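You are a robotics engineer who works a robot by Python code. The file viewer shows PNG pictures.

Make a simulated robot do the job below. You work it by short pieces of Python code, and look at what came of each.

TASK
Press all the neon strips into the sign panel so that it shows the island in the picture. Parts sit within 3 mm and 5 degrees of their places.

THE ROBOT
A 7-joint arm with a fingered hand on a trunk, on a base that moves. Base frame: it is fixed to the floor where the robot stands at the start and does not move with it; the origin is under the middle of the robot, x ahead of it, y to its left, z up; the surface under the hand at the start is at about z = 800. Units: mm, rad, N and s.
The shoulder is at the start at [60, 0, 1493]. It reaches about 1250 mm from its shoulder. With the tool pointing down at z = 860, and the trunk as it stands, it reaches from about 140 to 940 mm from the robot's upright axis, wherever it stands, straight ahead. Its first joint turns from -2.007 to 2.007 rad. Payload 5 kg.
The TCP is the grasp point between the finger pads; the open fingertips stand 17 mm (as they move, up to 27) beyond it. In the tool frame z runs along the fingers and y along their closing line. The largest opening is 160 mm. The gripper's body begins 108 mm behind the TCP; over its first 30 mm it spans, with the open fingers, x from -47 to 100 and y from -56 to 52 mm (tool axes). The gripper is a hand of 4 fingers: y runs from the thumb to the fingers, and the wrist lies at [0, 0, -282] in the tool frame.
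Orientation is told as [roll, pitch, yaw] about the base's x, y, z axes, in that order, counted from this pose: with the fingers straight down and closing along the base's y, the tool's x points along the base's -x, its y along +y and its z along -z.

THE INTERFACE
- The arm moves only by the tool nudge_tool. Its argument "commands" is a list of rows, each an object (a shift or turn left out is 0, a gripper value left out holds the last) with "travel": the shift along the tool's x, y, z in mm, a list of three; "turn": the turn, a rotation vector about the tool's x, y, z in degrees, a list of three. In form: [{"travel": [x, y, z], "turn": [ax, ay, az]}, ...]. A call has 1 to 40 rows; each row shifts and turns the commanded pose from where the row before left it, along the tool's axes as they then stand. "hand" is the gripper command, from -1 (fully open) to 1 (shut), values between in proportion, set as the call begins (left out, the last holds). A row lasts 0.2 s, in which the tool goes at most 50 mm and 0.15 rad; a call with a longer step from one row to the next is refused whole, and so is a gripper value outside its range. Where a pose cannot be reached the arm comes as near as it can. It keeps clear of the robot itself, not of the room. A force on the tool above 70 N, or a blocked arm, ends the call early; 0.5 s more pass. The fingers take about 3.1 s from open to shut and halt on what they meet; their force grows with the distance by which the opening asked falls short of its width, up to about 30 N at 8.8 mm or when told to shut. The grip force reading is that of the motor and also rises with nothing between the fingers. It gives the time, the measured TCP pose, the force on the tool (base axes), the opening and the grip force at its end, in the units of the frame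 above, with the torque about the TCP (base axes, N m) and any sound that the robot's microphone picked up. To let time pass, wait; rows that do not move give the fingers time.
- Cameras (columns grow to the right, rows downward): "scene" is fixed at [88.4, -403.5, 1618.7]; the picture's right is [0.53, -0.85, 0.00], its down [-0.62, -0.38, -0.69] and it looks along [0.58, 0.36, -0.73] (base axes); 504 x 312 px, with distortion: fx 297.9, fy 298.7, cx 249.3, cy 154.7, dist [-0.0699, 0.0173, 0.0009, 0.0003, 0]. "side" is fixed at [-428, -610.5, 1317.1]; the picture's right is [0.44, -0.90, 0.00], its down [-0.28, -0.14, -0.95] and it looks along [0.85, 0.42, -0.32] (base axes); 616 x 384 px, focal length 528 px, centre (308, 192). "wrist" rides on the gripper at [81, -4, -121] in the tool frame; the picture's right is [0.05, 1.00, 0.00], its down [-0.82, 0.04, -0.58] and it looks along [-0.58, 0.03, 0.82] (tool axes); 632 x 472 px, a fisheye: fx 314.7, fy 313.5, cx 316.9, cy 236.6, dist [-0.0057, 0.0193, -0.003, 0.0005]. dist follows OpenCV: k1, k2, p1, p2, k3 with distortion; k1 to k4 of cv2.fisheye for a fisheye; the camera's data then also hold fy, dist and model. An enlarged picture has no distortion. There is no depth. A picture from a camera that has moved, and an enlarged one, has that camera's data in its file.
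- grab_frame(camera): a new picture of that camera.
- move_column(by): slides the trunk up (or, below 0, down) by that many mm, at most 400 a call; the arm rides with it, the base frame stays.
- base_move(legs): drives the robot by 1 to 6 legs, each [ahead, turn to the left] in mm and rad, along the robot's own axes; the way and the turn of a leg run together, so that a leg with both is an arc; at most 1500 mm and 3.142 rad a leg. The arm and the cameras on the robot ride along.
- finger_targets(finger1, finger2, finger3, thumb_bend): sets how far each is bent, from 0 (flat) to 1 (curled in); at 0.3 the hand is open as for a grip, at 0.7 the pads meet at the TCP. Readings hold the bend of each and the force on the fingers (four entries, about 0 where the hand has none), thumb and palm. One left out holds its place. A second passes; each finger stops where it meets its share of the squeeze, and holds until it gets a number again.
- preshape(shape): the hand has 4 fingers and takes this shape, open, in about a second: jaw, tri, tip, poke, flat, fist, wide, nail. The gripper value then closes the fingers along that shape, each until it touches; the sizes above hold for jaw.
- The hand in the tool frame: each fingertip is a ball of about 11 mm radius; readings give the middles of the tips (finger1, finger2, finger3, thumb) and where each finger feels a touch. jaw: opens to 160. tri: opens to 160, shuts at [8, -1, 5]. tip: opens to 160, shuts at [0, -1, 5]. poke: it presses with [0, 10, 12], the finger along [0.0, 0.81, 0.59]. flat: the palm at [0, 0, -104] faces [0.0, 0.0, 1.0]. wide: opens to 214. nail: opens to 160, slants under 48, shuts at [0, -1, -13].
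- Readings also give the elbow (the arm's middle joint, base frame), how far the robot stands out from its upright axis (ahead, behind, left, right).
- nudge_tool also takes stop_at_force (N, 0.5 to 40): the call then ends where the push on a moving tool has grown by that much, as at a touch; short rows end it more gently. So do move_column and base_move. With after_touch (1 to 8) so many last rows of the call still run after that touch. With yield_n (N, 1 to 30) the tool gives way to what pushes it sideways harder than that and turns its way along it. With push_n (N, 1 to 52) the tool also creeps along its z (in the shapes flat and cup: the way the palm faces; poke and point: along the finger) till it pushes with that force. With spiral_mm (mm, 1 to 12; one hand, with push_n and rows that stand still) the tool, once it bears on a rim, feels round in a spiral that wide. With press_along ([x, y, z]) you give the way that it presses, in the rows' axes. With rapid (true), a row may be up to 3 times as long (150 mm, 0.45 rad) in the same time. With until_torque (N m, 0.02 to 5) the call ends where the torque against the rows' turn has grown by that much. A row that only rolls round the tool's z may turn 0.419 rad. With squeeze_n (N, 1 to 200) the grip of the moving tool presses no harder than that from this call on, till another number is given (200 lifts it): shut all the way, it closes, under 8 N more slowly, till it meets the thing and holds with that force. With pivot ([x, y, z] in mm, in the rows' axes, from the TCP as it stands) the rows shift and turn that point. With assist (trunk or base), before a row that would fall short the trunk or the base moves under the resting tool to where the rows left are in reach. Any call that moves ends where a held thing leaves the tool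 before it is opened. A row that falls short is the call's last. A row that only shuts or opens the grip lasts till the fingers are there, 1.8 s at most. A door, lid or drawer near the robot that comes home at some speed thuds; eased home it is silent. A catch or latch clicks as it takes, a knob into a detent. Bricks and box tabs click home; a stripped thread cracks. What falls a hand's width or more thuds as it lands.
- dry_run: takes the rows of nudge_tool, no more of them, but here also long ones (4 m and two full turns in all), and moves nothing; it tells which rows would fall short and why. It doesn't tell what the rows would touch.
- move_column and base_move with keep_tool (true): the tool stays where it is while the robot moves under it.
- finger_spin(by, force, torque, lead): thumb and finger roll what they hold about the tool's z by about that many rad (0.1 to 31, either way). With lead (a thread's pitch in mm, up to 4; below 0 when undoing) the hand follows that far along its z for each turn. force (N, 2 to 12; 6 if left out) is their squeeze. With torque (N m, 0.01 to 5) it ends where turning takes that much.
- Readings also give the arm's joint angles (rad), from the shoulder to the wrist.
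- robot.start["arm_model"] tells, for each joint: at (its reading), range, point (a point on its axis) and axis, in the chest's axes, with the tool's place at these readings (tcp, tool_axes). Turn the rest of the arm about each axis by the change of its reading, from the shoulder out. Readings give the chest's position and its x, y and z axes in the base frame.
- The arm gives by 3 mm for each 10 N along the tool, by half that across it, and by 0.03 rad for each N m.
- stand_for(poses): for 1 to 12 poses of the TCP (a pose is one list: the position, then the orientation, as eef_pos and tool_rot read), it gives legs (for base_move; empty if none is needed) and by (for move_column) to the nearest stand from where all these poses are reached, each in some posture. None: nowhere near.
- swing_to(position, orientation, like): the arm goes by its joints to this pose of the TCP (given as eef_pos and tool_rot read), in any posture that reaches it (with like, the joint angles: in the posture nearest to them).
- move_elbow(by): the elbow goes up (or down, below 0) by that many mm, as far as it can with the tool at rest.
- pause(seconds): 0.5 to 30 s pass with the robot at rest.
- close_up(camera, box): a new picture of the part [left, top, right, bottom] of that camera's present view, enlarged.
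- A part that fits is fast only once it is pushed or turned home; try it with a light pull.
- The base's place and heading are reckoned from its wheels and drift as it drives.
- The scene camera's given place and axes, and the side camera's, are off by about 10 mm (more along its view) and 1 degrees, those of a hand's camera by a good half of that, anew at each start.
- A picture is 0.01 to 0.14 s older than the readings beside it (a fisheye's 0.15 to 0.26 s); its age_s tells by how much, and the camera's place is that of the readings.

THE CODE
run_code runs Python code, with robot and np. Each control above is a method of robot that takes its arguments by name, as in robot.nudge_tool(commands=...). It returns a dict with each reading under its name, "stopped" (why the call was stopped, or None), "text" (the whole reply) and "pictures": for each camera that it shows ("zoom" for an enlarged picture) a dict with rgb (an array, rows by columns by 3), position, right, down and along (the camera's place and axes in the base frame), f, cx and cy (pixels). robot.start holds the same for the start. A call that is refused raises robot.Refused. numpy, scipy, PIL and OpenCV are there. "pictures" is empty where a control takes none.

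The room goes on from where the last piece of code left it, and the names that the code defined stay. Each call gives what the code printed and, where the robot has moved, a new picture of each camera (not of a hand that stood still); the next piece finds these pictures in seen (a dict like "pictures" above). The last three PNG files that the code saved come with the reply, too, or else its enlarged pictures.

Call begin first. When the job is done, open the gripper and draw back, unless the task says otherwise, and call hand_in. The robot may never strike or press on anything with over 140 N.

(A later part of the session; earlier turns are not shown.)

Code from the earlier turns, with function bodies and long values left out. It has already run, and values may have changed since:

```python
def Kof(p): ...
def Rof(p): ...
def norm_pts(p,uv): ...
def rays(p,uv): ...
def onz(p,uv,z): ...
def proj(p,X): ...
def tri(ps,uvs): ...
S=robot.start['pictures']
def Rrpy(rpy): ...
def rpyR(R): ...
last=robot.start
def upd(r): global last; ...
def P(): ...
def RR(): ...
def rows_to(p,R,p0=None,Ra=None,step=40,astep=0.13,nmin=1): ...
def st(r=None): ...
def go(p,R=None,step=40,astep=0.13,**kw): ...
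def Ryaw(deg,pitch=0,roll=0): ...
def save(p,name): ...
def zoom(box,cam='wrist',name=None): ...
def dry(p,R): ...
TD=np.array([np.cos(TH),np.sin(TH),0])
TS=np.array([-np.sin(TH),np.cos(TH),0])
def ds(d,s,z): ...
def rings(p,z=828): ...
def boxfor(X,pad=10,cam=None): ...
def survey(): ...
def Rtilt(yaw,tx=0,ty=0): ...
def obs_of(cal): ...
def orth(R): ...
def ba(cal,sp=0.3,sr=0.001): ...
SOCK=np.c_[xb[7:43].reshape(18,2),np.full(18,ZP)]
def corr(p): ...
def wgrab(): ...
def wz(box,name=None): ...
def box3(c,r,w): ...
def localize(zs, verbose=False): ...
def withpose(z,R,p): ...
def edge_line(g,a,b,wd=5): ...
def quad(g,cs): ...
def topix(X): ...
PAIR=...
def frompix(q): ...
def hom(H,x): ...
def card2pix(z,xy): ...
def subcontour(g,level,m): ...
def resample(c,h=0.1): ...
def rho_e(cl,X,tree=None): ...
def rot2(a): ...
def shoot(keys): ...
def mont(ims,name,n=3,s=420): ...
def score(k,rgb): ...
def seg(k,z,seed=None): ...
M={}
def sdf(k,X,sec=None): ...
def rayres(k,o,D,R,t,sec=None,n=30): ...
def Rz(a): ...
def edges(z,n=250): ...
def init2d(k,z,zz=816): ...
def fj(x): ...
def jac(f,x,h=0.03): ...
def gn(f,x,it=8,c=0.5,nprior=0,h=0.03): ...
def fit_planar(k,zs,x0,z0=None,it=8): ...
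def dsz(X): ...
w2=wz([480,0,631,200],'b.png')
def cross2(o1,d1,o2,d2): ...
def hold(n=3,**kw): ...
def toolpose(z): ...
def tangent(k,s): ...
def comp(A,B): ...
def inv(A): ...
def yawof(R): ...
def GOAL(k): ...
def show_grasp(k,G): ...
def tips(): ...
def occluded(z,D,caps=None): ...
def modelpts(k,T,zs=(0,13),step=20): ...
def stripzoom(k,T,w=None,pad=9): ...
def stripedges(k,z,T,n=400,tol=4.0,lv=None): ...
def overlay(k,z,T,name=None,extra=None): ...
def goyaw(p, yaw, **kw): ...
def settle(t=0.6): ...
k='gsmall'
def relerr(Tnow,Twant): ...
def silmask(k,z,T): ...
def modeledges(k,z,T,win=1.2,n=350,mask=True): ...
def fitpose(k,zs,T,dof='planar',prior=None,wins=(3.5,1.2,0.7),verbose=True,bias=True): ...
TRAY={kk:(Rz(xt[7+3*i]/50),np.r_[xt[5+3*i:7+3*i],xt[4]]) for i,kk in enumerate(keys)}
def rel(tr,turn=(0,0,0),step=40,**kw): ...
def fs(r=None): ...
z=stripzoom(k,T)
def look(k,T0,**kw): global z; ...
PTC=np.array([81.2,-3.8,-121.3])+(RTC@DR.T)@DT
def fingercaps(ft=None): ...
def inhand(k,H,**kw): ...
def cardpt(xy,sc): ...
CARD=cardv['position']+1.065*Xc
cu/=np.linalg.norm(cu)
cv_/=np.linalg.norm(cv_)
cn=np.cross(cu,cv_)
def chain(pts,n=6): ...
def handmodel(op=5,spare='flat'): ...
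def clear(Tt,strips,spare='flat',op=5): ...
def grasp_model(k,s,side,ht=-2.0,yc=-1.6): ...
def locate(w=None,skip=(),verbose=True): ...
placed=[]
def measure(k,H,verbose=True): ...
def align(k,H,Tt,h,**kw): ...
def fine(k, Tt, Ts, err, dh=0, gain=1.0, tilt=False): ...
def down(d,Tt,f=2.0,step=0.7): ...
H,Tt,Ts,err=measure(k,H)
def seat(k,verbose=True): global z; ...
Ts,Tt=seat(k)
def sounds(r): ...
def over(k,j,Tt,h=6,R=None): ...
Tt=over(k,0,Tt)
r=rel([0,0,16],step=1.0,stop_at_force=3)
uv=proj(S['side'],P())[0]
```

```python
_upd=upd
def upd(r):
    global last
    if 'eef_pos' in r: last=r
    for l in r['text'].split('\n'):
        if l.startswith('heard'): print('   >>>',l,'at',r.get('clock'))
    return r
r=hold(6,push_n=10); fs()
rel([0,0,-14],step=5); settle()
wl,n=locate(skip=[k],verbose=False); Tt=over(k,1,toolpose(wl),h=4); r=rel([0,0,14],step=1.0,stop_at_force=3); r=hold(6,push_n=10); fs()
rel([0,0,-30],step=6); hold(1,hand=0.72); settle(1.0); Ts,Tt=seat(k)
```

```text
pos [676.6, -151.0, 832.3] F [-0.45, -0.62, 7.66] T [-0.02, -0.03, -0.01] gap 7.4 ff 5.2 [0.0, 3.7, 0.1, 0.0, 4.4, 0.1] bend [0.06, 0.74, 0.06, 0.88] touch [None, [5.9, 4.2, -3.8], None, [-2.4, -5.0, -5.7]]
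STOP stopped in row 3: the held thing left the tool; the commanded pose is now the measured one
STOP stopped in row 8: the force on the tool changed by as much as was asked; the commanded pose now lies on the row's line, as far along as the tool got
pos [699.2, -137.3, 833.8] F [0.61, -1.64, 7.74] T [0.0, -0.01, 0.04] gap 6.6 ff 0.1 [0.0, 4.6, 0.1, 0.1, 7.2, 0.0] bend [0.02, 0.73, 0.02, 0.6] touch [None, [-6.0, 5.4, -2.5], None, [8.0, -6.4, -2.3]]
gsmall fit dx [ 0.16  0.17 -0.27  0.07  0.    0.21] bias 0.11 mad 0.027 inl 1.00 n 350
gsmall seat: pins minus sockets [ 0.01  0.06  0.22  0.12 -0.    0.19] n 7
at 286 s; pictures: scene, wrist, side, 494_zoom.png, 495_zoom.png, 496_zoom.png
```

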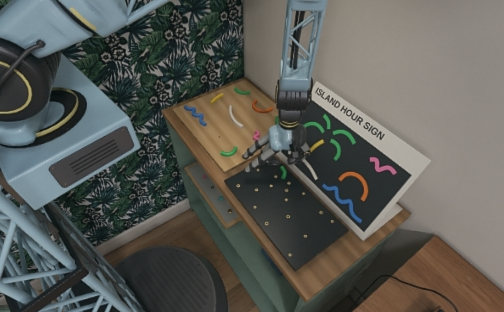

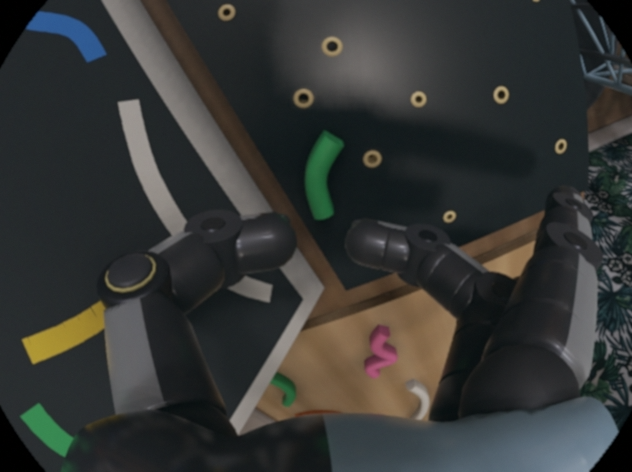

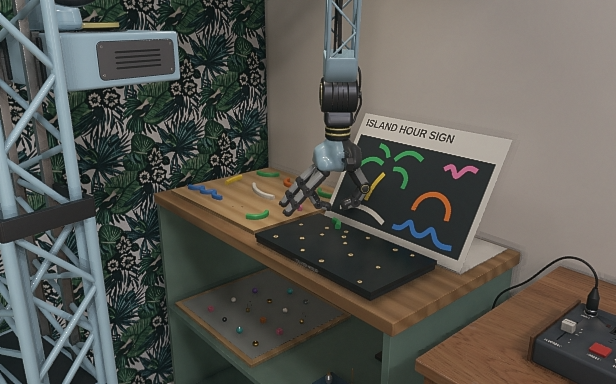

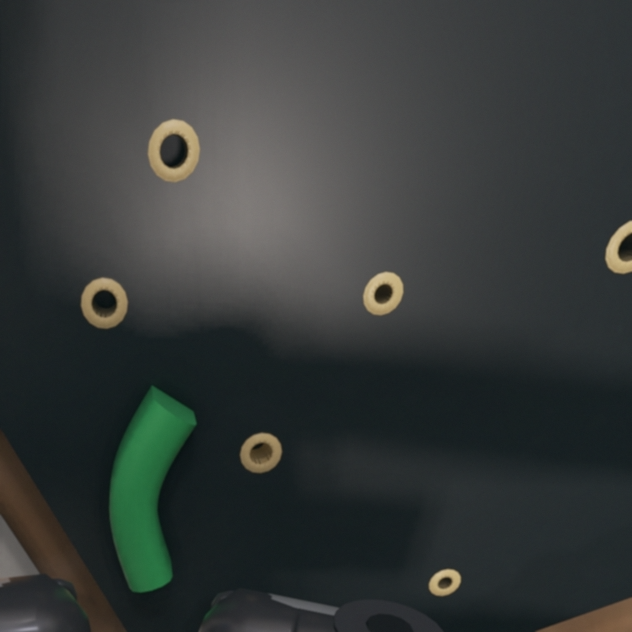

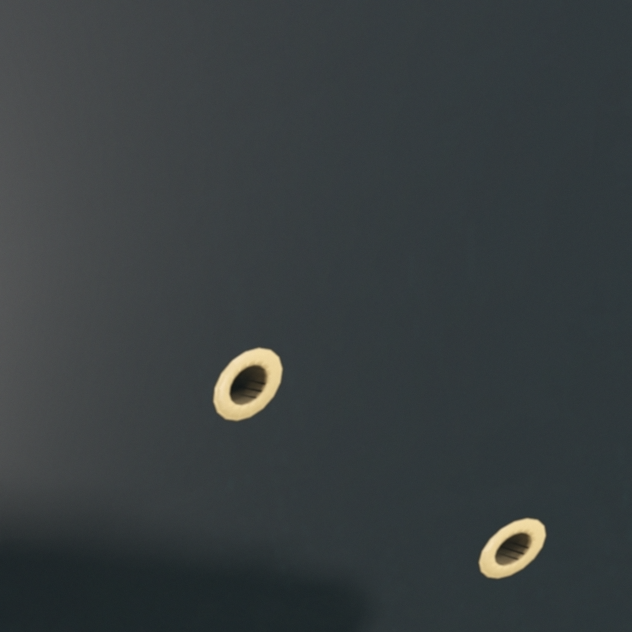

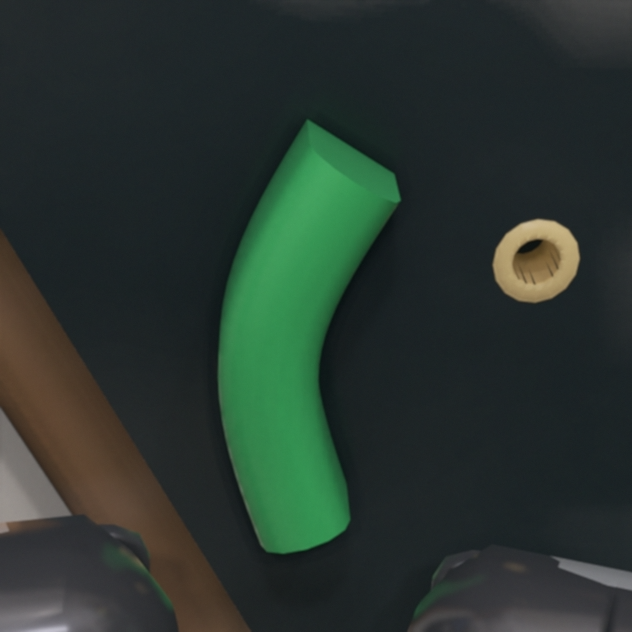

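```python
placed.append('gsmall')
go(ds(620,139,920),RR(),step=20); settle()
def ft(**kw):
    r=upd(robot.finger_targets(**kw)); print(kw,r['bend'],r['fingertips'],r['finger forces']); return r
print(last['bend'],last['fingertips'])
for i in range(7):
    r=ft(finger1=1.0,finger3=1.0)
    if min(r['bend'][0],r['bend'][2])>0.97: break
settle(1); print(last['bend'],last['fingertips'])
ft(finger2=0.70); ft(finger2=0.74); settle(1); print(last['bend'],last['fingertips'])
zoom([270,130,390,230],'side','a.png')
```

```text
[0.02, 0.7, 0.02, 0.55] [[29.8, 123.7, -13.7], [-0.4, 21.2, -11.6], [-30.5, 123.8, -14.9], [0.0, -23.7, -14.6]]
{'finger1': 1.0, 'finger3': 1.0} [0.13, 0.7, 0.12, 0.55] [[29.8, 111.4, -5.5], [-0.4, 21.2, -11.6], [-28.8, 113.2, -6.0], [0.0, -23.7, -14.6]] [0.0, 0.1, 0.1, 0.0, 0.0, 0.0]
{'finger1': 1.0, 'finger3': 1.0} [0.28, 0.7, 0.26, 0.55] [[30.3, 93.1, 5.9], [-0.4, 21.2, -11.6], [-30.4, 95.1, 3.2], [0.0, -23.7, -14.6]] [0.0, 0.0, 0.0, 0.1, 0.1, 0.0]
{'finger1': 1.0, 'finger3': 1.0} [0.36, 0.7, 0.37, 0.51] [[30.1, 77.5, 11.1], [-0.4, 21.2, -11.6], [-30.1, 75.6, 10.2], [1.0, -25.0, -12.3]] [0.0, 0.0, 0.0, 0.0, 0.2, 0.0]
{'finger1': 1.0, 'finger3': 1.0} [0.43, 0.7, 0.44, 0.5] [[30.1, 62.5, 14.3], [-0.4, 21.2, -11.6], [-29.9, 59.0, 13.5], [-0.1, -24.2, -13.6]] [0.1, 0.0, 0.0, 0.0, 0.0, 0.0]
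{'finger1': 1.0, 'finger3': 1.0} [0.51, 0.7, 0.53, 0.5] [[29.3, 45.4, 13.5], [-0.4, 21.2, -11.6], [-30.5, 42.7, 13.3], [-0.1, -24.2, -13.6]] [0.1, 0.0, 0.0, 0.0, 0.0, 0.0]
{'finger1': 1.0, 'finger3': 1.0} [0.6, 0.7, 0.62, 0.5] [[30.1, 27.8, 11.9], [-0.4, 21.2, -11.6], [-30.1, 24.8, 9.8], [-0.1, -24.2, -13.6]] [0.0, 0.1, 0.0, 0.0, 0.0, 0.0]
{'finger1': 1.0, 'finger3': 1.0} [0.69, 0.7, 0.72, 0.5] [[30.1, 10.5, 8.0], [-0.4, 21.2, -11.6], [-30.2, 6.2, 3.9], [-0.1, -24.2, -13.6]] [0.0, 0.0, 0.1, 0.1, 0.0, 0.0]
[0.75, 0.7, 0.76, 0.5] [[29.7, -2.4, 2.0], [-0.4, 21.2, -11.6], [-29.7, -4.6, -2.3], [-0.1, -24.2, -13.6]]
{'finger2': 0.7} [0.81, 0.72, 0.83, 0.5] [[30.2, -16.6, -8.4], [0.7, 15.9, -7.7], [-30.5, -18.7, -12.3], [-0.1, -24.2, -13.6]] [0.1, 0.0, 0.0, 0.1, 0.0, 0.0]
{'finger2': 0.74} [0.83, 0.73, 0.85, 0.5] [[30.5, -19.0, -12.1], [0.3, 9.8, -4.7], [-30.4, -21.9, -14.7], [-0.1, -24.2, -13.6]] [0.1, 0.0, 0.0, 0.0, 0.0, 0.0]
[0.85, 0.75, 0.86, 0.5] [[30.1, -20.4, -14.1], [0.8, 5.1, -4.9], [-29.7, -22.4, -19.0], [-0.1, -24.2, -13.6]]
at 301 s; pictures: scene, wrist, side, a.png
```

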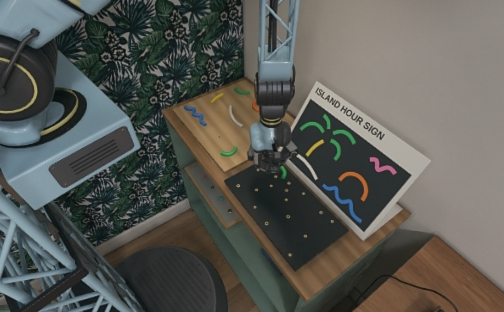

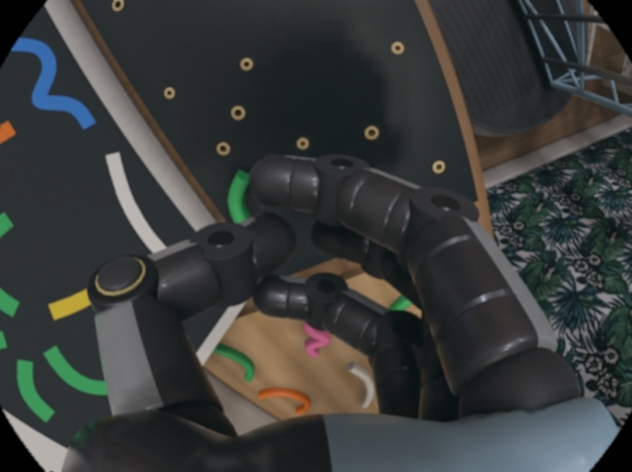

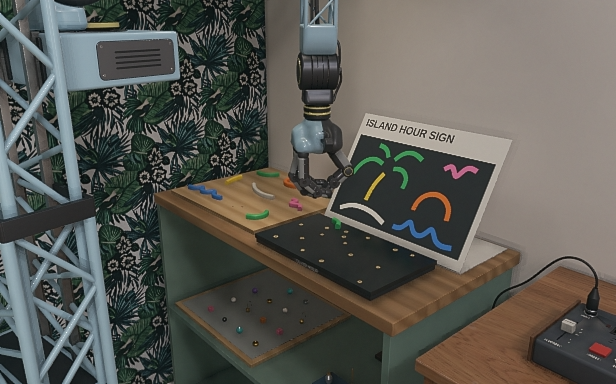

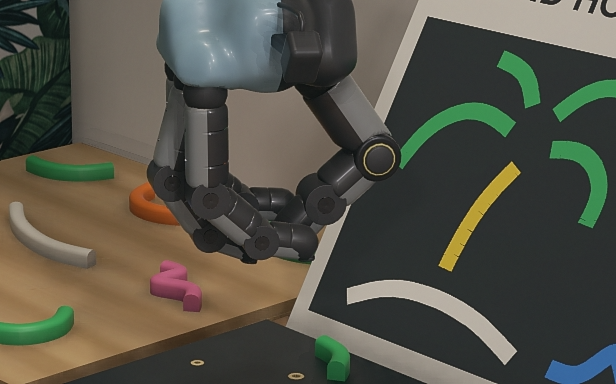

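```python
r=hold(1,hand=0.76,squeeze_n=12); print(r['clock'],r['bend'],r['fingertips'])
for i in range(3):
    r=settle(1.0); print(r['clock'],r['bend'],r['fingertips'])
for i in range(5):
    r=ft(finger1=1.0,finger3=1.0)
    if min(r['bend'][0],r['bend'][2])>0.97: break
settle(1); print(last['bend'],last['fingertips'])
save(wgrab(),'b.png')
ft(finger2=0.85); settle(1); print(last['bend'],last['fingertips'],last['finger_force'],last['finger forces'],last.get('touch'))
zoom([270,130,390,230],'side','a.png')
```

```text
303.4 [0.04, 0.71, 0.04, 0.55] [[30.5, 121.3, -11.3], [-0.2, 19.5, -11.9], [-29.8, 120.8, -11.4], [-0.3, -23.0, -13.5]]
304.4 [0.01, 0.71, 0.01, 0.56] [[29.2, 125.0, -14.7], [-0.2, 19.5, -11.9], [-30.1, 124.2, -14.8], [-0.3, -23.0, -13.5]]
305.4 [0.01, 0.71, 0.01, 0.56] [[29.2, 125.0, -14.7], [-0.2, 19.5, -11.9], [-30.1, 124.2, -14.8], [-0.3, -23.0, -13.5]]
306.4 [0.01, 0.71, 0.01, 0.56] [[29.2, 125.0, -14.7], [-0.2, 19.5, -11.9], [-30.1, 124.2, -14.8], [-0.3, -23.0, -13.5]]
{'finger1': 1.0, 'finger3': 1.0} [0.21, 0.71, 0.21, 0.56] [[29.6, 102.2, 1.1], [-0.2, 19.5, -11.9], [-30.6, 101.8, 0.6], [-0.3, -23.0, -13.5]] [0.1, 0.0, 0.0, 0.1, 0.0, 0.0]
{'finger1': 1.0, 'finger3': 1.0} [0.38, 0.71, 0.38, 0.53] [[29.4, 72.7, 10.7], [-0.2, 19.5, -11.9], [-29.8, 73.9, 11.3], [0.2, -23.5, -11.9]] [0.0, 0.0, 0.0, 0.0, 0.1, 0.0]
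{'finger1': 1.0, 'finger3': 1.0} [0.51, 0.71, 0.51, 0.52] [[29.5, 45.3, 13.1], [-0.2, 19.5, -11.9], [-30.1, 46.7, 12.7], [-0.3, -21.8, -14.0]] [0.0, 0.0, 0.0, 0.1, 0.1, 0.0]
{'finger1': 1.0, 'finger3': 1.0} [0.66, 0.71, 0.65, 0.52] [[29.5, 17.0, 9.1], [-0.2, 19.5, -11.9], [-29.9, 18.6, 8.8], [-0.3, -21.8, -14.0]] [0.1, 0.0, 0.0, 0.0, 0.0, 0.1]
{'finger1': 1.0, 'finger3': 1.0} [0.79, 0.71, 0.79, 0.52] [[30.0, -11.0, -3.9], [-0.2, 19.5, -11.9], [-29.7, -10.4, -3.5], [-0.3, -21.8, -14.0]] [0.1, 0.0, 0.0, 0.0, 0.1, 0.0]
[0.84, 0.71, 0.84, 0.52] [[29.8, -19.6, -12.5], [-0.2, 19.5, -11.9], [-30.8, -22.1, -14.7], [-0.3, -21.8, -14.0]]
{'finger2': 0.85} [0.87, 0.74, 0.88, 0.52] [[29.9, -22.7, -21.2], [-0.3, 9.3, -10.3], [-30.1, -23.7, -23.7], [-0.3, -21.8, -14.0]] [0.1, 0.0, 0.0, 0.1, 0.0, 0.1]
[0.9, 0.79, 0.9, 0.57] [[29.5, -24.9, -26.8], [0.1, -1.7, -12.4], [-30.9, -25.8, -29.5], [-0.4, -22.9, -14.2]] 0.1 [0.0, 0.0, 0.0, 0.1, 0.0, 0.0] None
at 316 s; pictures: scene, wrist, side, b.png, a.png
```

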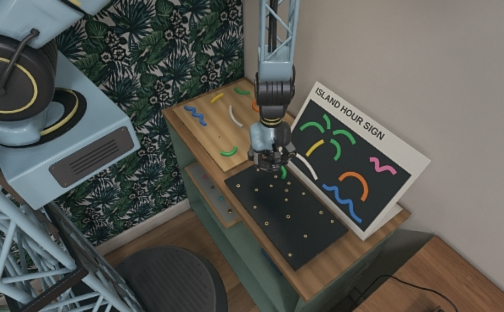

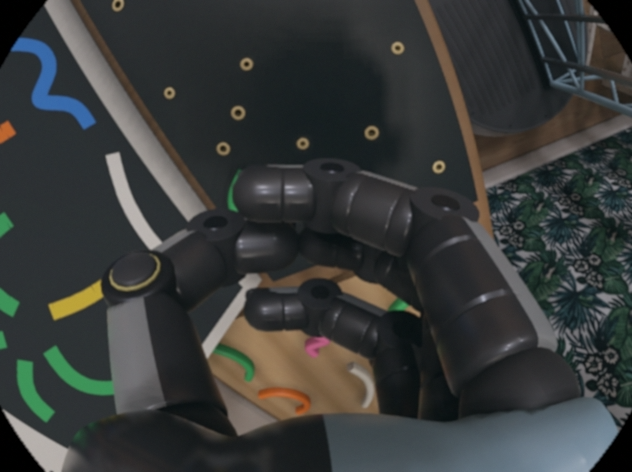

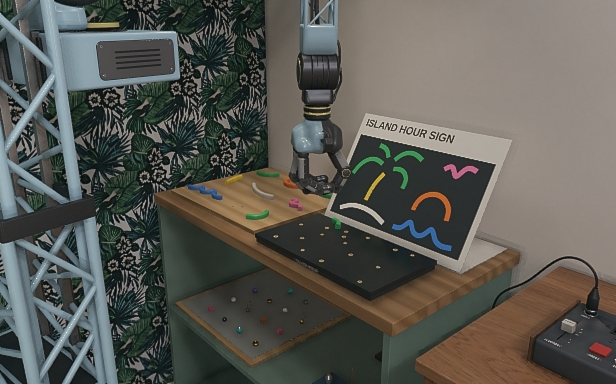

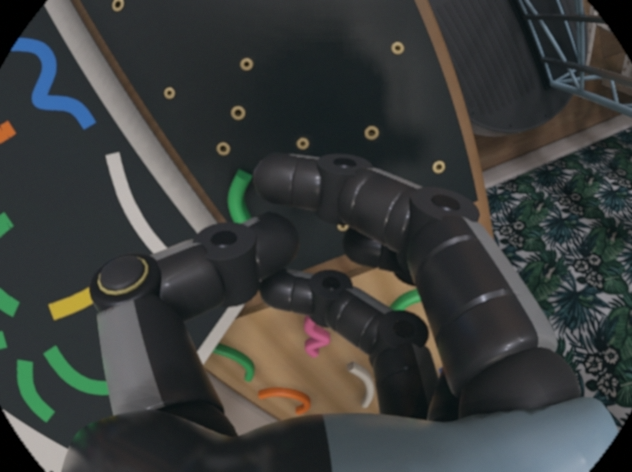

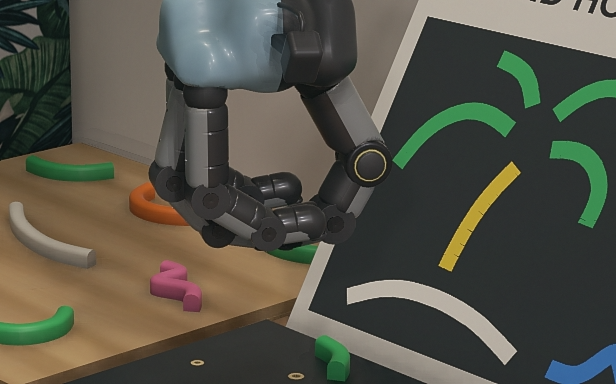

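```python
for i in range(3):
    r=settle(2.0); print(r['clock'],r['bend'],r['fingertips'],r['finger forces'],r['finger_force'])
save(wgrab(),'b.png'); zoom([280,150,380,220],'side','a.png')
r=ft(finger2=0.62); r=settle(0.5); print(r['clock'],r['bend'],r['fingertips'])
```

```text
318.1 [0.95, 0.8, 0.96, 0.55] [[30.1, -27.0, -41.0], [-0.6, -4.6, -12.5], [-30.2, -26.8, -43.4], [-0.3, -24.3, -14.4]] [0.0, 0.0, 0.0, 0.1, 0.1, 0.0] 0.0
320.1 [1.0, 0.8, 1.0, 0.56] [[29.6, -25.2, -52.1], [-0.6, -4.6, -12.5], [-29.6, -26.2, -52.4], [-0.1, -24.2, -13.1]] [0.0, 0.0, 0.0, 0.1, 0.0, 0.1] 0.1
322.1 [1.0, 0.8, 1.0, 0.56] [[29.6, -25.2, -52.1], [0.0, -4.8, -13.6], [-29.6, -26.2, -52.4], [-0.3, -25.0, -13.1]] [0.1, 0.0, 0.1, 0.1, 0.0, 0.0] 0.0
{'finger2': 0.62} [1.0, 0.71, 1.0, 0.56] [[29.6, -25.2, -52.1], [-0.1, 13.3, -1.8], [-29.6, -26.2, -52.4], [-0.6, -21.9, -14.0]] [0.1, 0.0, 0.1, 0.0, 0.0, 0.0]
323.8 [1.0, 0.67, 1.0, 0.58] [[29.6, -25.2, -52.1], [1.1, 20.0, 1.6], [-29.6, -26.2, -52.4], [-0.6, -21.9, -14.0]]
at 324 s; pictures: scene, wrist, side, b.png, a.png
```

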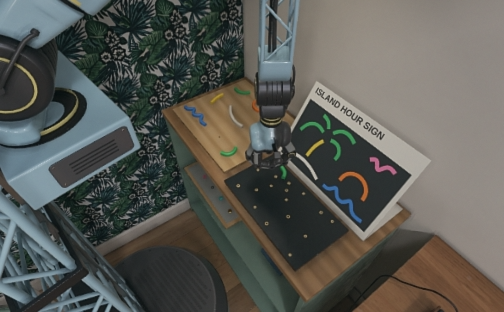

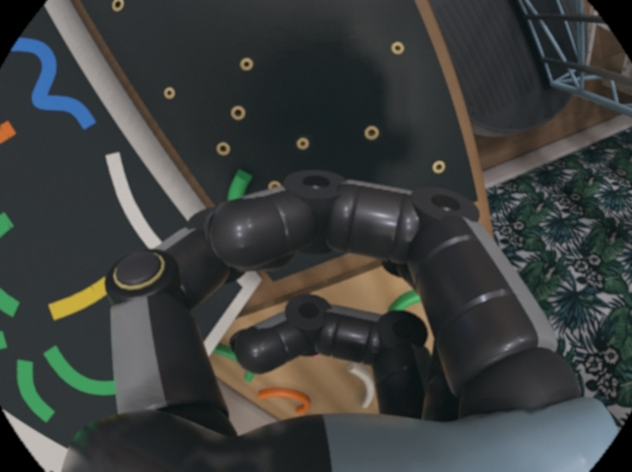

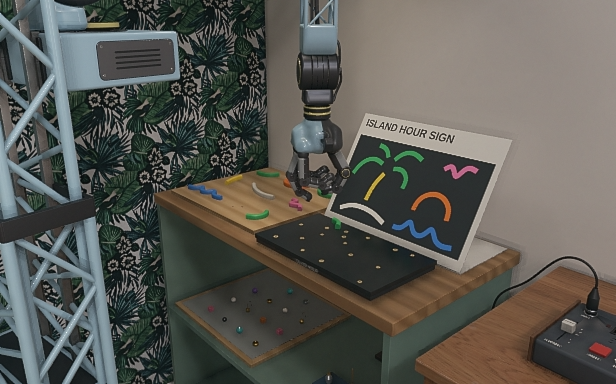

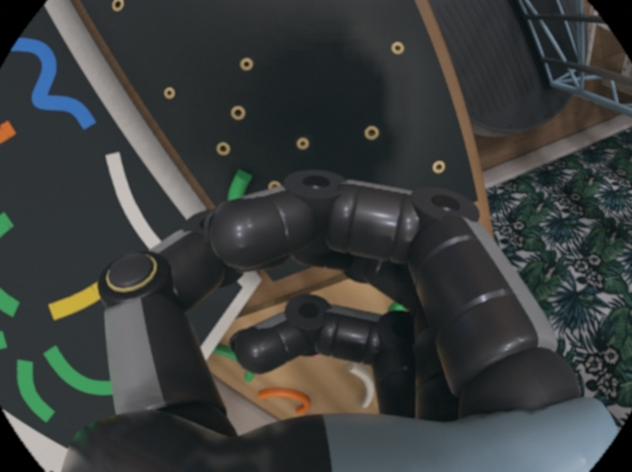

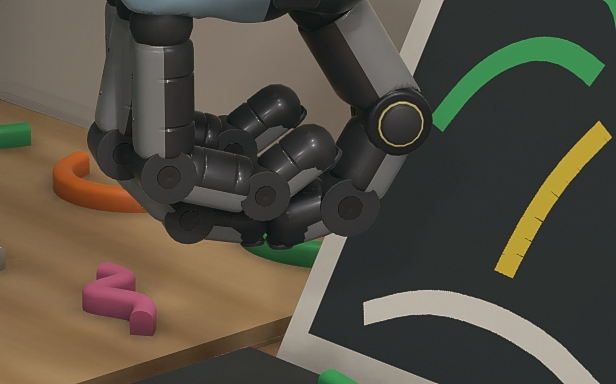

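```python
hold(1,hand=0.72); settle(1.0); print(last['bend'],last['shape'])
go(ds(620,300,960),Ryaw(0)); go(ds(700,420,980),Ryaw(0)); settle(); wa=wgrab()
cpts=[ds(930,750,z_) for z_ in (800,950)]
za=wz(boxfor(cpts,25,wa),'a.png')
go(ds(640,600,980),Ryaw(-20)); settle(); wb=wgrab(); zb_=wz(boxfor(cpts,25,wb),'b.png')
```

```text
[0.02, 0.7, 0.02, 0.55] nail
at 332 s; pictures: scene, wrist, side, a.png, b.png
```

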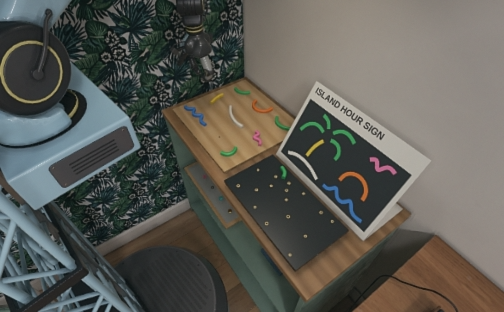

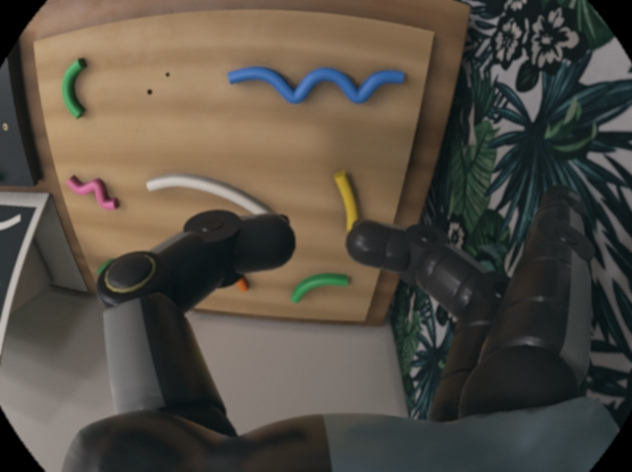

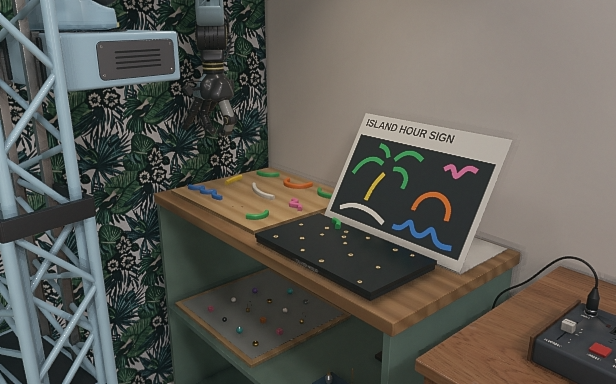

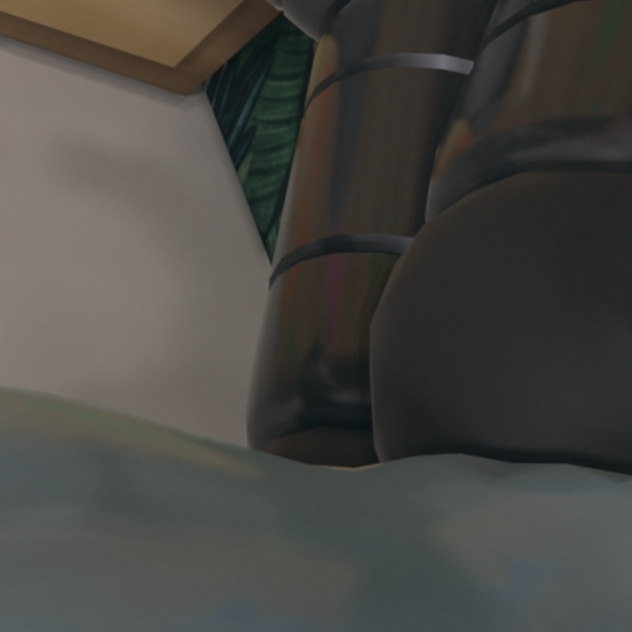

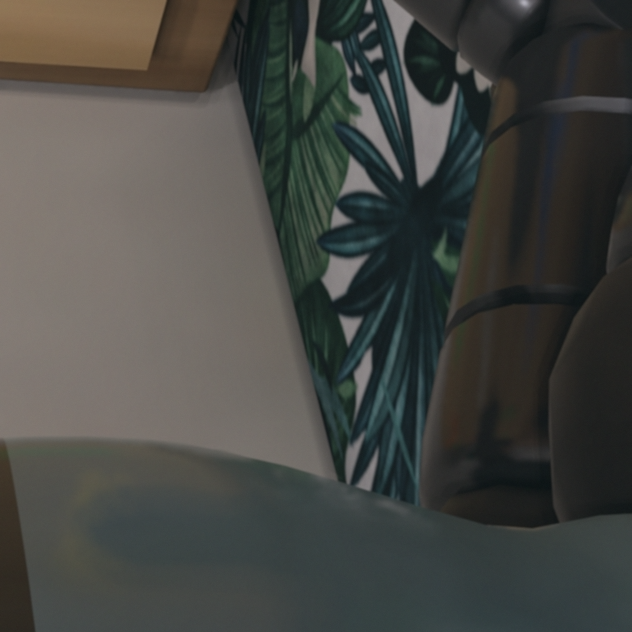

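```python
for a,b in (((215,117),(250,130)),((268,255),(330,445))):
    print('corner',dsz(cross2(za['position'],rays(za,a)[0],zb_['position'],rays(zb_,b)[0])))
print('table corner',dsz(tri([za,zb_],[(186,95),(207,92)])))
d1=rays(w2,[[630,278]])[0]
print(dsz(cross2(za['position'],rays(za,(268,255))[0],w2['position'],d1)))
```

```text
corner [[931.7  754.64 806.43]]
corner [[931.59 755.05 876.36]]
table corner [[930.15 737.97 799.3 ]]
[[929.57 752.56 877.92]]
at 332 s; pictures: none, as the robot has not moved
```

```python
def handmodel(op=3,spare='flat'):
    H={'thumb':chain([(0,-17.7-op,-14.5,12.5),(0,-39-op,-22,13),(0,-62-op*.6,-58,17),(0,-35,-112,20)]),
       'finger':chain([(0,12.8+op,-12.5,11),(0,37+op,-20,11.5),(0,59+op*.6,-52,13),(0,45,-108,13)]),
       'body':np.vstack([chain([(0,0,-135,58),(0,0,-200,35),(0,0,-240,62),(0,0,-300,62),(0,0,-450,65)]),chain([(50,0,-130,15),(92,0,-128,20)]),[(-60,0,-135,20)]])}
    if spare=='flat': H['spare']=np.vstack([chain([(x,119,-10.5,11),(x,125,-14.5,11),(x,45,-108,13)]) for x in(30,-30)])
    else: H['spare']=np.vstack([chain([(x,-25,-52,11),(x,0,-36,11),(x,35,-50,13),(x,45,-108,13)]) for x in(30,-30)])
    return H
def clear(Tt,strips,spare='flat',op=3,lim=8):
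    out={}
    for nm,A in handmodel(op,spare).items():
        X=A[:,:3]@Tt[0].T+Tt[1]; r=A[:,3]; v=X-CARD[0]; a=v@cu; b=v@cv_; dn=v@cn*np.sign(cn[2])
        dc=np.sqrt(np.maximum(dn,0)**2+np.maximum(0,np.maximum(-16-a,a-409))**2+np.maximum(0,np.maximum(-30-b,b-290))**2)-r
        c={'card':dc.min(),'wallB':(931-X@TD-r).min(),'wallL':(751-X@TS-r).min()}
        for kk,T in strips.items():
            Y=modelpts(kk,T,zs=(3,7.7),step=15); c[kk]=(np.linalg.norm(X[:,None]-Y[None],axis=2).min(1)-r-5.6).min()
        for kk,vv in c.items():
            if vv<lim: out[nm+':'+kk]=round(float(vv),1)
    return out
rest=[a for a in M if a not in placed]; cand={}
for kk in rest:
    cand[kk]=[]; com=M[kk]['cl'].mean(0); L=len(M[kk]['cl'])*0.1
    for s in np.arange(0.12,0.89,0.02):
        for side in (1,-1):
            Gm=grasp_model(kk,s,side); off=abs((np.r_[com,0]-Gm[1])@Gm[0][:,0])
            own=clear(comp(TRAY[kk],Gm),{kk:TRAY[kk]},op=0,lim=50); own=min(own['thumb:'+kk],own['finger:'+kk],own.get('spare:'+kk,9))
            if off>26 or own<-3.6: continue
            A=clear(comp(TRAY[kk],Gm),{a:TRAY[a] for a in rest if a!=kk},lim=4); B=clear(comp(GOAL(kk),Gm),{a:GOAL(a) for a in M if a!=kk},lim=3)
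            nA={x.split(':')[1] for x in A}; nB={x.split(':')[1] for x in B}
            if (nA|nB)&{'card','wallB','wallL','gsmall'}: continue
            cand[kk].append((round(s,2),side,round(off,1),nA,nB,own))
    print(kk,len(cand[kk]))
    for c in cand[kk]: print('   ',c)
```

```text
.7), {'white'}, {'orange', 'blue'}, -1.9)
    (np.float64(0.18), -1, np.float64(24.2), {'white'}, {'orange', 'blue'}, -1.9)
    (np.float64(0.2), -1, np.float64(22.6), {'white'}, {'orange', 'blue'}, -1.9)
    (np.float64(0.22), -1, np.float64(21.2), {'white'}, {'orange', 'blue'}, -1.9)
    (np.float64(0.24), -1, np.float64(19.7), {'white'}, {'orange', 'blue'}, -1.9)
    (np.float64(0.26), -1, np.float64(18.1), {'white'}, {'orange', 'blue'}, -1.9)
    (np.float64(0.28), -1, np.float64(16.6), {'white'}, {'orange', 'blue'}, -1.9)
    (np.float64(0.3), -1, np.float64(15.2), {'white'}, {'orange', 'blue'}, -1.9)
    (np.float64(0.32), -1, np.float64(13.6), {'white'}, {'orange', 'blue'}, -1.9)
    (np.float64(0.34), -1, np.float64(12.1), {'white'}, {'orange', 'blue'}, -1.9)
    (np.float64(0.36), -1, np.float64(10.6), {'white'}, {'orange', 'blue'}, -1.9)
    (np.float64(0.38), -1, np.float64(9.0), {'white'}, {'orange', 'blue'}, -1.9)
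    (np.float64(0.4), -1, np.float64(7.6), {'white'}, {'orange', 'blue'}, -1.9)
    (np.float64(0.42), -1, np.float64(6.0), {'white'}, {'orange', 'blue'}, -1.9)
    (np.float64(0.44), -1, np.float64(4.5), {'white'}, {'orange', 'blue'}, -1.9)
    (np.float64(0.46), -1, np.float64(3.0), {'white'}, {'orange', 'blue'}, -1.9)
    (np.float64(0.48), -1, np.float64(1.4), {'white'}, {'orange', 'blue'}, -1.9)
    (np.float64(0.5), -1, np.float64(0.0), {'white'}, {'orange', 'blue'}, -1.9)
    (np.float64(0.52), -1, np.float64(1.5), {'white'}, {'orange', 'blue'}, -1.9)
    (np.float64(0.54), -1, np.float64(3.1), {'white'}, {'orange', 'blue'}, -1.9)
    (np.float64(0.56), -1, np.float64(4.6), {'white'}, {'orange', 'blue'}, -1.9)
    (np.float64(0.58), -1, np.float64(6.0), {'white'}, {'orange', 'blue'}, -1.9)
    (np.float64(0.6), -1, np.float64(7.6), {'white'}, {'orange', 'blue'}, -1.9)
    (np.float64(0.62), -1, np.float64(9.1), {'white'}, {'orange', 'blue'}, -1.9)
    (np.float64(0.64), -1, np.float64(10.6), {'white'}, {'orange', 'blue'}, -1.9)
    (np.float64(0.66), -1, np.float64(12.1), {'white'}, {'orange', 'blue'}, -1.9)
    (np.float64(0.68), -1, np.float64(13.6), {'white'}, {'orange', 'blue'}, -1.9)
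    (np.float64(0.7), -1, np.float64(15.1), {'white'}, {'orange', 'blue'}, -1.9)
    (np.float64(0.72), -1, np.float64(16.6), {'white'}, {'orange', 'blue'}, -1.9)
    (np.float64(0.74), -1, np.float64(18.1), {'white'}, {'orange', 'blue'}, -1.9)
    (np.float64(0.76), -1, np.float64(19.6), {'white'}, {'orange', 'blue'}, -1.9)
    (np.float64(0.78), -1, np.float64(21.1), {'white'}, {'orange', 'blue'}, -1.9)
    (np.float64(0.8), -1, np.float64(22.5), {'white'}, {'orange', 'blue'}, -1.9)
    (np.float64(0.82), -1, np.float64(24.1), {'white'}, {'orange', 'blue'}, -1.9)
    (np.float64(0.84), -1, np.float64(25.6), {'white'}, {'orange', 'blue'}, -1.9)
white 24
    (np.float64(0.32), 1, np.float64(25.0), {'blue'}, {'gB'}, -1.9)
    (np.float64(0.32), -1, np.float64(25.0), {'orange'}, set(), -1.9)
    (np.float64(0.34), -1, np.float64(22.4), {'orange'}, set(), -1.9)
    (np.float64(0.36), -1, np.float64(19.7), {'orange'}, {'yellow'}, -1.9)
    (np.float64(0.38), -1, np.float64(16.9), {'orange'}, {'yellow'}, -1.9)
    (np.float64(0.4), -1, np.float64(14.1), {'orange'}, {'yellow'}, -1.9)
    (np.float64(0.42), -1, np.float64(11.4), {'orange'}, {'yellow'}, -1.9)
    (np.float64(0.44), -1, np.float64(8.6), {'orange'}, {'yellow'}, -1.9)
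    (np.float64(0.46), -1, np.float64(5.8), {'orange'}, {'yellow'}, -1.9)
    (np.float64(0.48), -1, np.float64(3.0), {'orange'}, {'yellow'}, -1.9)
    (np.float64(0.5), 1, np.float64(0.2), {'blue'}, {'gA', 'gB', 'yellow', 'gC'}, -1.9)
    (np.float64(0.5), -1, np.float64(0.2), {'orange'}, {'yellow'}, -1.9)
    (np.float64(0.52), 1, np.float64(2.6), {'blue'}, {'gA', 'gB', 'yellow', 'gC'}, -1.9)
    (np.float64(0.52), -1, np.float64(2.6), {'orange'}, {'yellow'}, -1.9)
    (np.float64(0.54), 1, np.float64(5.4), {'blue'}, {'gA', 'gB', 'yellow', 'gC'}, -1.9)
    (np.float64(0.54), -1, np.float64(5.4), {'orange'}, {'yellow'}, -1.9)
    (np.float64(0.56), 1, np.float64(8.1), {'blue'}, {'gA', 'gB', 'yellow', 'gC'}, -1.9)
    (np.float64(0.56), -1, np.float64(8.1), {'orange'}, {'yellow'}, -1.9)
    (np.float64(0.58), -1, np.float64(10.9), {'orange'}, {'yellow'}, -1.9)
    (np.float64(0.6), -1, np.float64(13.6), {'orange'}, {'yellow'}, -1.9)
    (np.float64(0.62), -1, np.float64(16.4), {'orange'}, set(), -1.9)
    (np.float64(0.64), -1, np.float64(19.2), {'orange'}, set(), -1.9)
    (np.float64(0.66), -1, np.float64(22.0), {'orange'}, set(), -1.9)
    (np.float64(0.68), -1, np.float64(24.8), {'orange'}, set(), -1.9)
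orange 16
    (np.float64(0.18), -1, np.float64(22.1), set(), {'blue', 'gC'}, -1.9)
    (np.float64(0.2), -1, np.float64(21.5), set(), {'blue'}, -1.9)
    (np.float64(0.22), -1, np.float64(20.7), {'gA'}, {'blue'}, -1.9)
    (np.float64(0.3), 1, np.float64(16.1), {'pink'}, {'gA'}, -1.9)
    (np.float64(0.32), 1, np.float64(14.7), {'pink'}, {'gA'}, -1.9)
    (np.float64(0.68), 1, np.float64(14.6), {'white'}, set(), -1.9)
    (np.float64(0.7), 1, np.float64(16.0), {'white'}, set(), -1.9)
    (np.float64(0.72), 1, np.float64(17.3), {'white'}, set(), -1.9)
    (np.float64(0.74), 1, np.float64(18.6), set(), set(), -1.9)
    (np.float64(0.76), 1, np.float64(19.7), set(), set(), -1.9)
    (np.float64(0.78), 1, np.float64(20.7), set(), set(), -1.9)
    (np.float64(0.8), 1, np.float64(21.5), set(), set(), -1.9)
    (np.float64(0.82), 1, np.float64(21.8), set(), set(), -1.9)
    (np.float64(0.84), 1, np.float64(21.9), set(), set(), -1.9)
    (np.float64(0.86), 1, np.float64(21.8), set(), set(), -1.9)
    (np.float64(0.88), 1, np.float64(22.1), set(), set(), -1.9)
pink 9
    (np.float64(0.66), -1, np.float64(6.7), {'gC'}, set(), -1.9)
    (np.float64(0.68), -1, np.float64(9.0), {'gC'}, set(), -1.9)
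    (np.float64(0.7), -1, np.float64(11.4), {'gC'}, set(), -1.9)
    (np.float64(0.72), -1, np.float64(13.8), {'gC'}, set(), -1.9)
    (np.float64(0.74), -1, np.float64(16.0), set(), set(), -2.0)
    (np.float64(0.76), -1, np.float64(18.0), {'gC'}, set(), -2.0)
    (np.float64(0.78), -1, np.float64(19.6), {'gC'}, {'orange'}, -2.0)
    (np.float64(0.8), -1, np.float64(21.2), {'gC'}, {'orange'}, -1.9)
    (np.float64(0.88), -1, np.float64(25.0), set(), set(), -1.9)
blue 26
    (np.float64(0.34), 1, np.float64(17.8), set(), set(), -2.9)
    (np.float64(0.34), -1, np.float64(17.8), set(), set(), -2.0)
    (np.float64(0.36), 1, np.float64(15.4), set(), set(), -1.9)
    (np.float64(0.36), -1, np.float64(15.4), set(), set(), -1.9)
    (np.float64(0.38), 1, np.float64(14.1), set(), set(), -1.9)
    (np.float64(0.38), -1, np.float64(14.1), set(), set(), -1.9)
    (np.float64(0.4), 1, np.float64(12.8), set(), set(), -1.9)
    (np.float64(0.4), -1, np.float64(12.8), set(), set(), -1.9)
    (np.float64(0.42), 1, np.float64(10.8), set(), set(), -1.9)
    (np.float64(0.42), -1, np.float64(10.8), set(), set(), -1.9)
    (np.float64(0.44), 1, np.float64(8.7), {'yellow'}, set(), -1.9)
    (np.float64(0.44), -1, np.float64(8.7), set(), set(), -1.9)
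    (np.float64(0.46), 1, np.float64(6.0), {'yellow'}, set(), -1.9)
    (np.float64(0.46), -1, np.float64(6.0), set(), set(), -1.9)
    (np.float64(0.48), 1, np.float64(3.4), {'yellow'}, set(), -1.9)
    (np.float64(0.48), -1, np.float64(3.4), set(), set(), -1.9)
    (np.float64(0.5), 1, np.float64(0.8), {'yellow'}, {'gC'}, -1.9)
    (np.float64(0.5), -1, np.float64(0.8), set(), set(), -1.9)
    (np.float64(0.52), 1, np.float64(2.2), set(), {'gC'}, -1.9)
    (np.float64(0.52), -1, np.float64(2.2), set(), set(), -1.9)
    (np.float64(0.54), 1, np.float64(5.5), set(), set(), -1.9)
    (np.float64(0.54), -1, np.float64(5.5), set(), set(), -1.9)
    (np.float64(0.74), 1, np.float64(18.8), {'white'}, set(), -2.0)
    (np.float64(0.74), -1, np.float64(18.8), set(), set(), -1.9)
    (np.float64(0.76), 1, np.float64(24.8), {'white'}, set(), -1.9)
    (np.float64(0.76), -1, np.float64(24.8), set(), set(), -1.9)
at 332 s; pictures: none, as the robot has not moved
```

```python
for kk in ('gA','gB','gC'):
    print(kk)
    for c in cand[kk]: print('   ',float(c[0]),c[1],float(c[2]),c[3],c[4])
import itertools
best=[]
for perm in itertools.permutations(rest):
    done=set(); cost=0; plan=[]
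    for kk in perm:
        ok=[c for c in cand[kk] if c[3]<=done and not (c[4]&done)]
        if not ok: break
        c=min(ok,key=lambda c:c[2]); cost+=c[2]**2; plan.append((kk,float(c[0]),c[1],float(c[2]))); done.add(kk)
    else: best.append((cost,plan))
best.sort(key=lambda b:b[0]); print(len(best))
for b in best[:4]: print(b)
```

```text
gA
gB
gC
    0.12 -1 19.4 set() {'gA', 'white', 'blue'}
    0.14 -1 18.2 set() {'gA', 'white', 'blue'}
    0.16 -1 17.1 set() {'gA', 'white', 'blue'}
    0.18 -1 16.1 set() {'gA', 'white', 'blue'}
    0.2 -1 15.1 set() {'gA', 'white', 'blue'}
    0.22 -1 14.1 set() {'gA', 'white', 'blue'}
    0.24 -1 13.1 set() {'gA', 'white', 'blue'}
    0.26 -1 12.1 set() {'gA', 'white', 'blue'}
    0.28 -1 11.1 set() {'gA', 'white'}
    0.3 -1 10.2 set() {'gA', 'white'}
    0.32 -1 9.3 set() {'gA', 'white'}
    0.34 -1 8.4 set() {'gA', 'white', 'yellow'}
    0.36 -1 7.5 set() {'gA', 'white', 'yellow'}
    0.38 -1 6.5 set() {'gA', 'white', 'yellow'}
    0.4 -1 5.4 set() {'gA', 'white', 'yellow'}
    0.42 -1 4.4 set() {'gA', 'white', 'yellow'}
    0.44 -1 3.3 set() {'gA', 'white', 'yellow'}
    0.46 -1 2.2 set() {'gA', 'white', 'yellow'}
    0.48 -1 1.0 set() {'gA', 'white'}
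    0.5 -1 0.1 set() {'gA', 'white'}
    0.52 -1 1.3 set() {'gA', 'white'}
    0.54 -1 2.4 set() {'gA', 'white'}
    0.56 -1 3.6 set() {'gA', 'white'}
    0.58 -1 4.6 set() {'white'}
    0.6 -1 5.7 set() {'white', 'yellow'}
    0.62 1 6.8 set() {'pink'}
    0.62 -1 6.8 set() {'white', 'yellow'}
    0.64 1 7.7 set() {'pink'}
    0.64 -1 7.7 set() {'white', 'yellow'}
    0.66 1 8.7 set() {'pink'}
    0.66 -1 8.7 set() {'white', 'yellow'}
    0.68 1 9.5 set() {'pink'}
    0.68 -1 9.5 set() {'white', 'yellow'}
    0.7 1 10.3 set() {'pink'}
    0.7 -1 10.3 set() set()
    0.72 1 11.1 set() {'pink'}
    0.72 -1 11.1 set() {'gB'}
    0.74 1 11.9 set() {'pink', 'orange'}
    0.74 -1 11.9 set() {'gB'}
    0.76 1 12.8 set() {'pink', 'orange'}
    0.76 -1 12.8 set() {'gB'}
    0.78 1 13.6 set() {'pink', 'orange'}
    0.78 -1 13.6 set() {'gB'}
    0.8 1 14.5 set() {'pink', 'orange'}
    0.8 -1 14.5 set() {'gB'}
    0.82 1 15.3 set() {'pink', 'orange'}
    0.82 -1 15.3 set() {'gB'}
    0.84 1 16.2 set() {'orange'}
    0.84 -1 16.2 set() {'gB'}
    0.86 1 17.2 set() {'orange'}
    0.86 -1 17.2 set() {'gB'}
    0.88 1 18.3 set() {'orange'}
    0.88 -1 18.3 set() {'gB'}
0
at 332 s; pictures: none, as the robot has not moved
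```

```python
cand2={kk:[c+('flat',) for c in cand[kk]] for kk in rest}
for kk in ('gA','gB','orange','white'):
    com=M[kk]['cl'].mean(0)
    for s in np.arange(0.4,0.61,0.02):
        for side in (1,-1):
            Gm=grasp_model(kk,s,side); off=abs((np.r_[com,0]-Gm[1])@Gm[0][:,0])
            A=clear(comp(TRAY[kk],Gm),{a:TRAY[a] for a in rest if a!=kk},'curl',lim=4); B=clear(comp(GOAL(kk),Gm),{a:GOAL(a) for a in M if a!=kk},'curl',op=1,lim=3)
            if kk in('gA','gB') and abs(s-0.5)<0.05: print(kk,round(s,2),side,A,B)
            nA={x.split(':')[1] for x in A}; nB={x.split(':')[1] for x,v in B.items() if not('card' in x and v>1)}
            if (nA|nB)&{'card','wallB','wallL','gsmall'}: continue
            cand2[kk].append((round(s,2),side,round(off,1),nA,nB,0,'curl'))
best=[]
for perm in itertools.permutations(rest):
    done=set(); cost=0; plan=[]
    for kk in perm:
        ok=[c for c in cand2[kk] if c[3]<=done and not (c[4]&done)]
        if not ok: break
        c=min(ok,key=lambda c:c[2]**2+(60 if c[6]=='curl' else 0)); cost+=c[2]**2+(60 if c[6]=='curl' else 0); plan.append((kk,float(c[0]),c[1],float(c[2]),c[6])); done.add(kk)
    else: best.append((cost,plan))
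best.sort(key=lambda b:b[0]); print(len(best))
for b in best[:6]: print(b)
```

```text
gA 0.46 1 {} {'thumb:gC': -3.8}
gA 0.46 -1 {} {'finger:gC': -4.5}
gA 0.48 1 {} {'thumb:gC': -3.8}
gA 0.48 -1 {} {'finger:gC': -4.4}
gA 0.5 1 {} {'thumb:gC': -3.7}
gA 0.5 -1 {} {'finger:gC': -4.4}
gA 0.52 1 {} {'thumb:gC': -3.6}
gA 0.52 -1 {} {'thumb:card': 2.4, 'finger:gC': -4.3}
gA 0.54 1 {} {'thumb:gC': -3.6, 'finger:card': 2.8}
gA 0.54 -1 {} {'thumb:card': 2.0, 'finger:gC': -4.3}
gB 0.46 1 {} {}
gB 0.46 -1 {'body:card': -2.1} {}
gB 0.48 1 {} {}
gB 0.48 -1 {'body:card': -4.2} {}
gB 0.5 1 {} {}
gB 0.5 -1 {'body:card': -6.3} {}
gB 0.52 1 {} {}
gB 0.52 -1 {'body:card': -8.1} {}
gB 0.54 1 {} {}
gB 0.54 -1 {'body:card': -9.8} {}
1680
(np.float64(306.93999999999994), [('gA', 0.5, 1, 0.2, 'curl'), ('gB', 0.5, 1, 0.4, 'curl'), ('gC', 0.58, -1, 4.6, 'flat'), ('white', 0.5, 1, 0.2, 'curl'), ('yellow', 0.5, -1, 0.0, 'flat'), ('orange', 0.5, 1, 0.1, 'curl'), ('pink', 0.66, -1, 6.7, 'flat'), ('blue', 0.5, -1, 0.8, 'flat')])
(np.float64(306.93999999999994), [('gA', 0.5, 1, 0.2, 'curl'), ('gB', 0.5, 1, 0.4, 'curl'), ('gC', 0.58, -1, 4.6, 'flat'), ('white', 0.5, 1, 0.2, 'curl'), ('yellow', 0.5, -1, 0.0, 'flat'), ('orange', 0.5, 1, 0.1, 'curl'), ('blue', 0.5, -1, 0.8, 'flat'), ('pink', 0.66, -1, 6.7, 'flat')])
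(np.float64(306.93999999999994), [('gA', 0.5, 1, 0.2, 'curl'), ('gB', 0.5, 1, 0.4, 'curl'), ('gC', 0.58, -1, 4.6, 'flat'), ('white', 0.5, 1, 0.2, 'curl'), ('yellow', 0.5, -1, 0.0, 'flat'), ('pink', 0.66, -1, 6.7, 'flat'), ('orange', 0.5, 1, 0.1, 'curl'), ('blue', 0.5, -1, 0.8, 'flat')])
(np.float64(306.93999999999994), [('gA', 0.5, 1, 0.2, 'curl'), ('gB', 0.5, 1, 0.4, 'curl'), ('gC', 0.58, -1, 4.6, 'flat'), ('white', 0.5, 1, 0.2, 'curl'), ('yellow', 0.5, -1, 0.0, 'flat'), ('pink', 0.66, -1, 6.7, 'flat'), ('blue', 0.5, -1, 0.8, 'flat'), ('orange', 0.5, 1, 0.1, 'curl')])
(np.float64(306.93999999999994), [('gA', 0.5, 1, 0.2, 'curl'), ('gB', 0.5, 1, 0.4, 'curl'), ('gC', 0.58, -1, 4.6, 'flat'), ('white', 0.5, 1, 0.2, 'curl'), ('yellow', 0.5, -1, 0.0, 'flat'), ('blue', 0.5, -1, 0.8, 'flat'), ('orange', 0.5, 1, 0.1, 'curl'), ('pink', 0.66, -1, 6.7, 'flat')])
(np.float64(306.93999999999994), [('gA', 0.5, 1, 0.2, 'curl'), ('gB', 0.5, 1, 0.4, 'curl'), ('gC', 0.58, -1, 4.6, 'flat'), ('white', 0.5, 1, 0.2, 'curl'), ('yellow', 0.5, -1, 0.0, 'flat'), ('blue', 0.5, -1, 0.8, 'flat'), ('pink', 0.66, -1, 6.7, 'flat'), ('orange', 0.5, 1, 0.1, 'curl')])
at 332 s; pictures: none, as the robot has not moved
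```

```python
def curl():
    hold(1,hand=0.76,squeeze_n=200); settle(1.0)
    for i in range(12):
        r=upd(robot.finger_targets(finger1=1.0,finger3=1.0)); r=settle(1.0)
        if min(r['bend'][0],r['bend'][2])>0.985: break
    r=settle(2.0); print('curled',i,r['bend'],r['fingertips'])
def turnto(p,yaw,via=None,**kw):
    # turn by the signed amount given in via (degrees), so that the wrist unwinds the way I want
    y0=yawof(RR()); dy=(yaw-y0+180)%360-180 if via is None else via+((yaw-y0-via+180)%360-180); p0=P(); n=int(max(1,np.ceil(abs(dy)/80)))
    rows=[]; pa,Ra=p0,RR()
    for i in range(1,n+1):
        pb=p0+(np.array(p)-p0)*i/n; Rb=Ryaw(y0+dy*i/n); rows+=rows_to(pb,Rb,pa,Ra,**kw); pa,Ra=pb,Rb
    t=robot.dry_run(commands=rows[:40])['text'].split('\n')[0]
    if 'every row' not in t: print('DRY',t); return False
    while rows:
        r=upd(robot.nudge_tool(commands=rows[:40])); rows=rows[40:]
        if r['stopped']: print('STOP',r['stopped']); return False
    return True
k='gB'; G=grasp_model(k,0.5,1); Rg,pg=comp(TRAY[k],G)
go(ds(700,480,950),Ryaw(-40)); curl()
turnto(ds(780,380,920),yawof(Rg)); settle(); st(); print(last['joint angles'])
w=wgrab(); Rt,pt=toolpose(w)
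for nm,uv,xx in (('dist',(313,183),41),('mid',(440,203),42),('dist3',(305,310),-19),('mid3',(402,327),-18)):
    d=rays(w,uv)[0]@Rt; o=PTC; print(nm,o+d*(xx-o[0])/d[0])
```

```text
curled 2 [1.0, 0.71, 1.0, 0.57] [[30.8, -25.0, -52.3], [0.4, 20.3, -11.4], [-30.7, -24.8, -53.2], [-0.1, -21.8, -12.9]]
t 346.6 pos [864.3, 35.6, 921.6] rpy [  -0.34    0.06 -110.64] F [0.0, 0.5, -0.9] T [0.02, -0.02, -0.01] gap 33.8 ff 0.0 stop None
[-0.117, 1.014, -0.058, 1.775, 0.147, 0.36, 0.084]
dist [ 41.    -5.29 -39.43]
mid [ 42.    32.9  -49.59]
dist3 [-19.    -5.95 -37.95]
mid3 [-18.    34.85 -47.73]
at 347 s; pictures: scene, wrist, side
```

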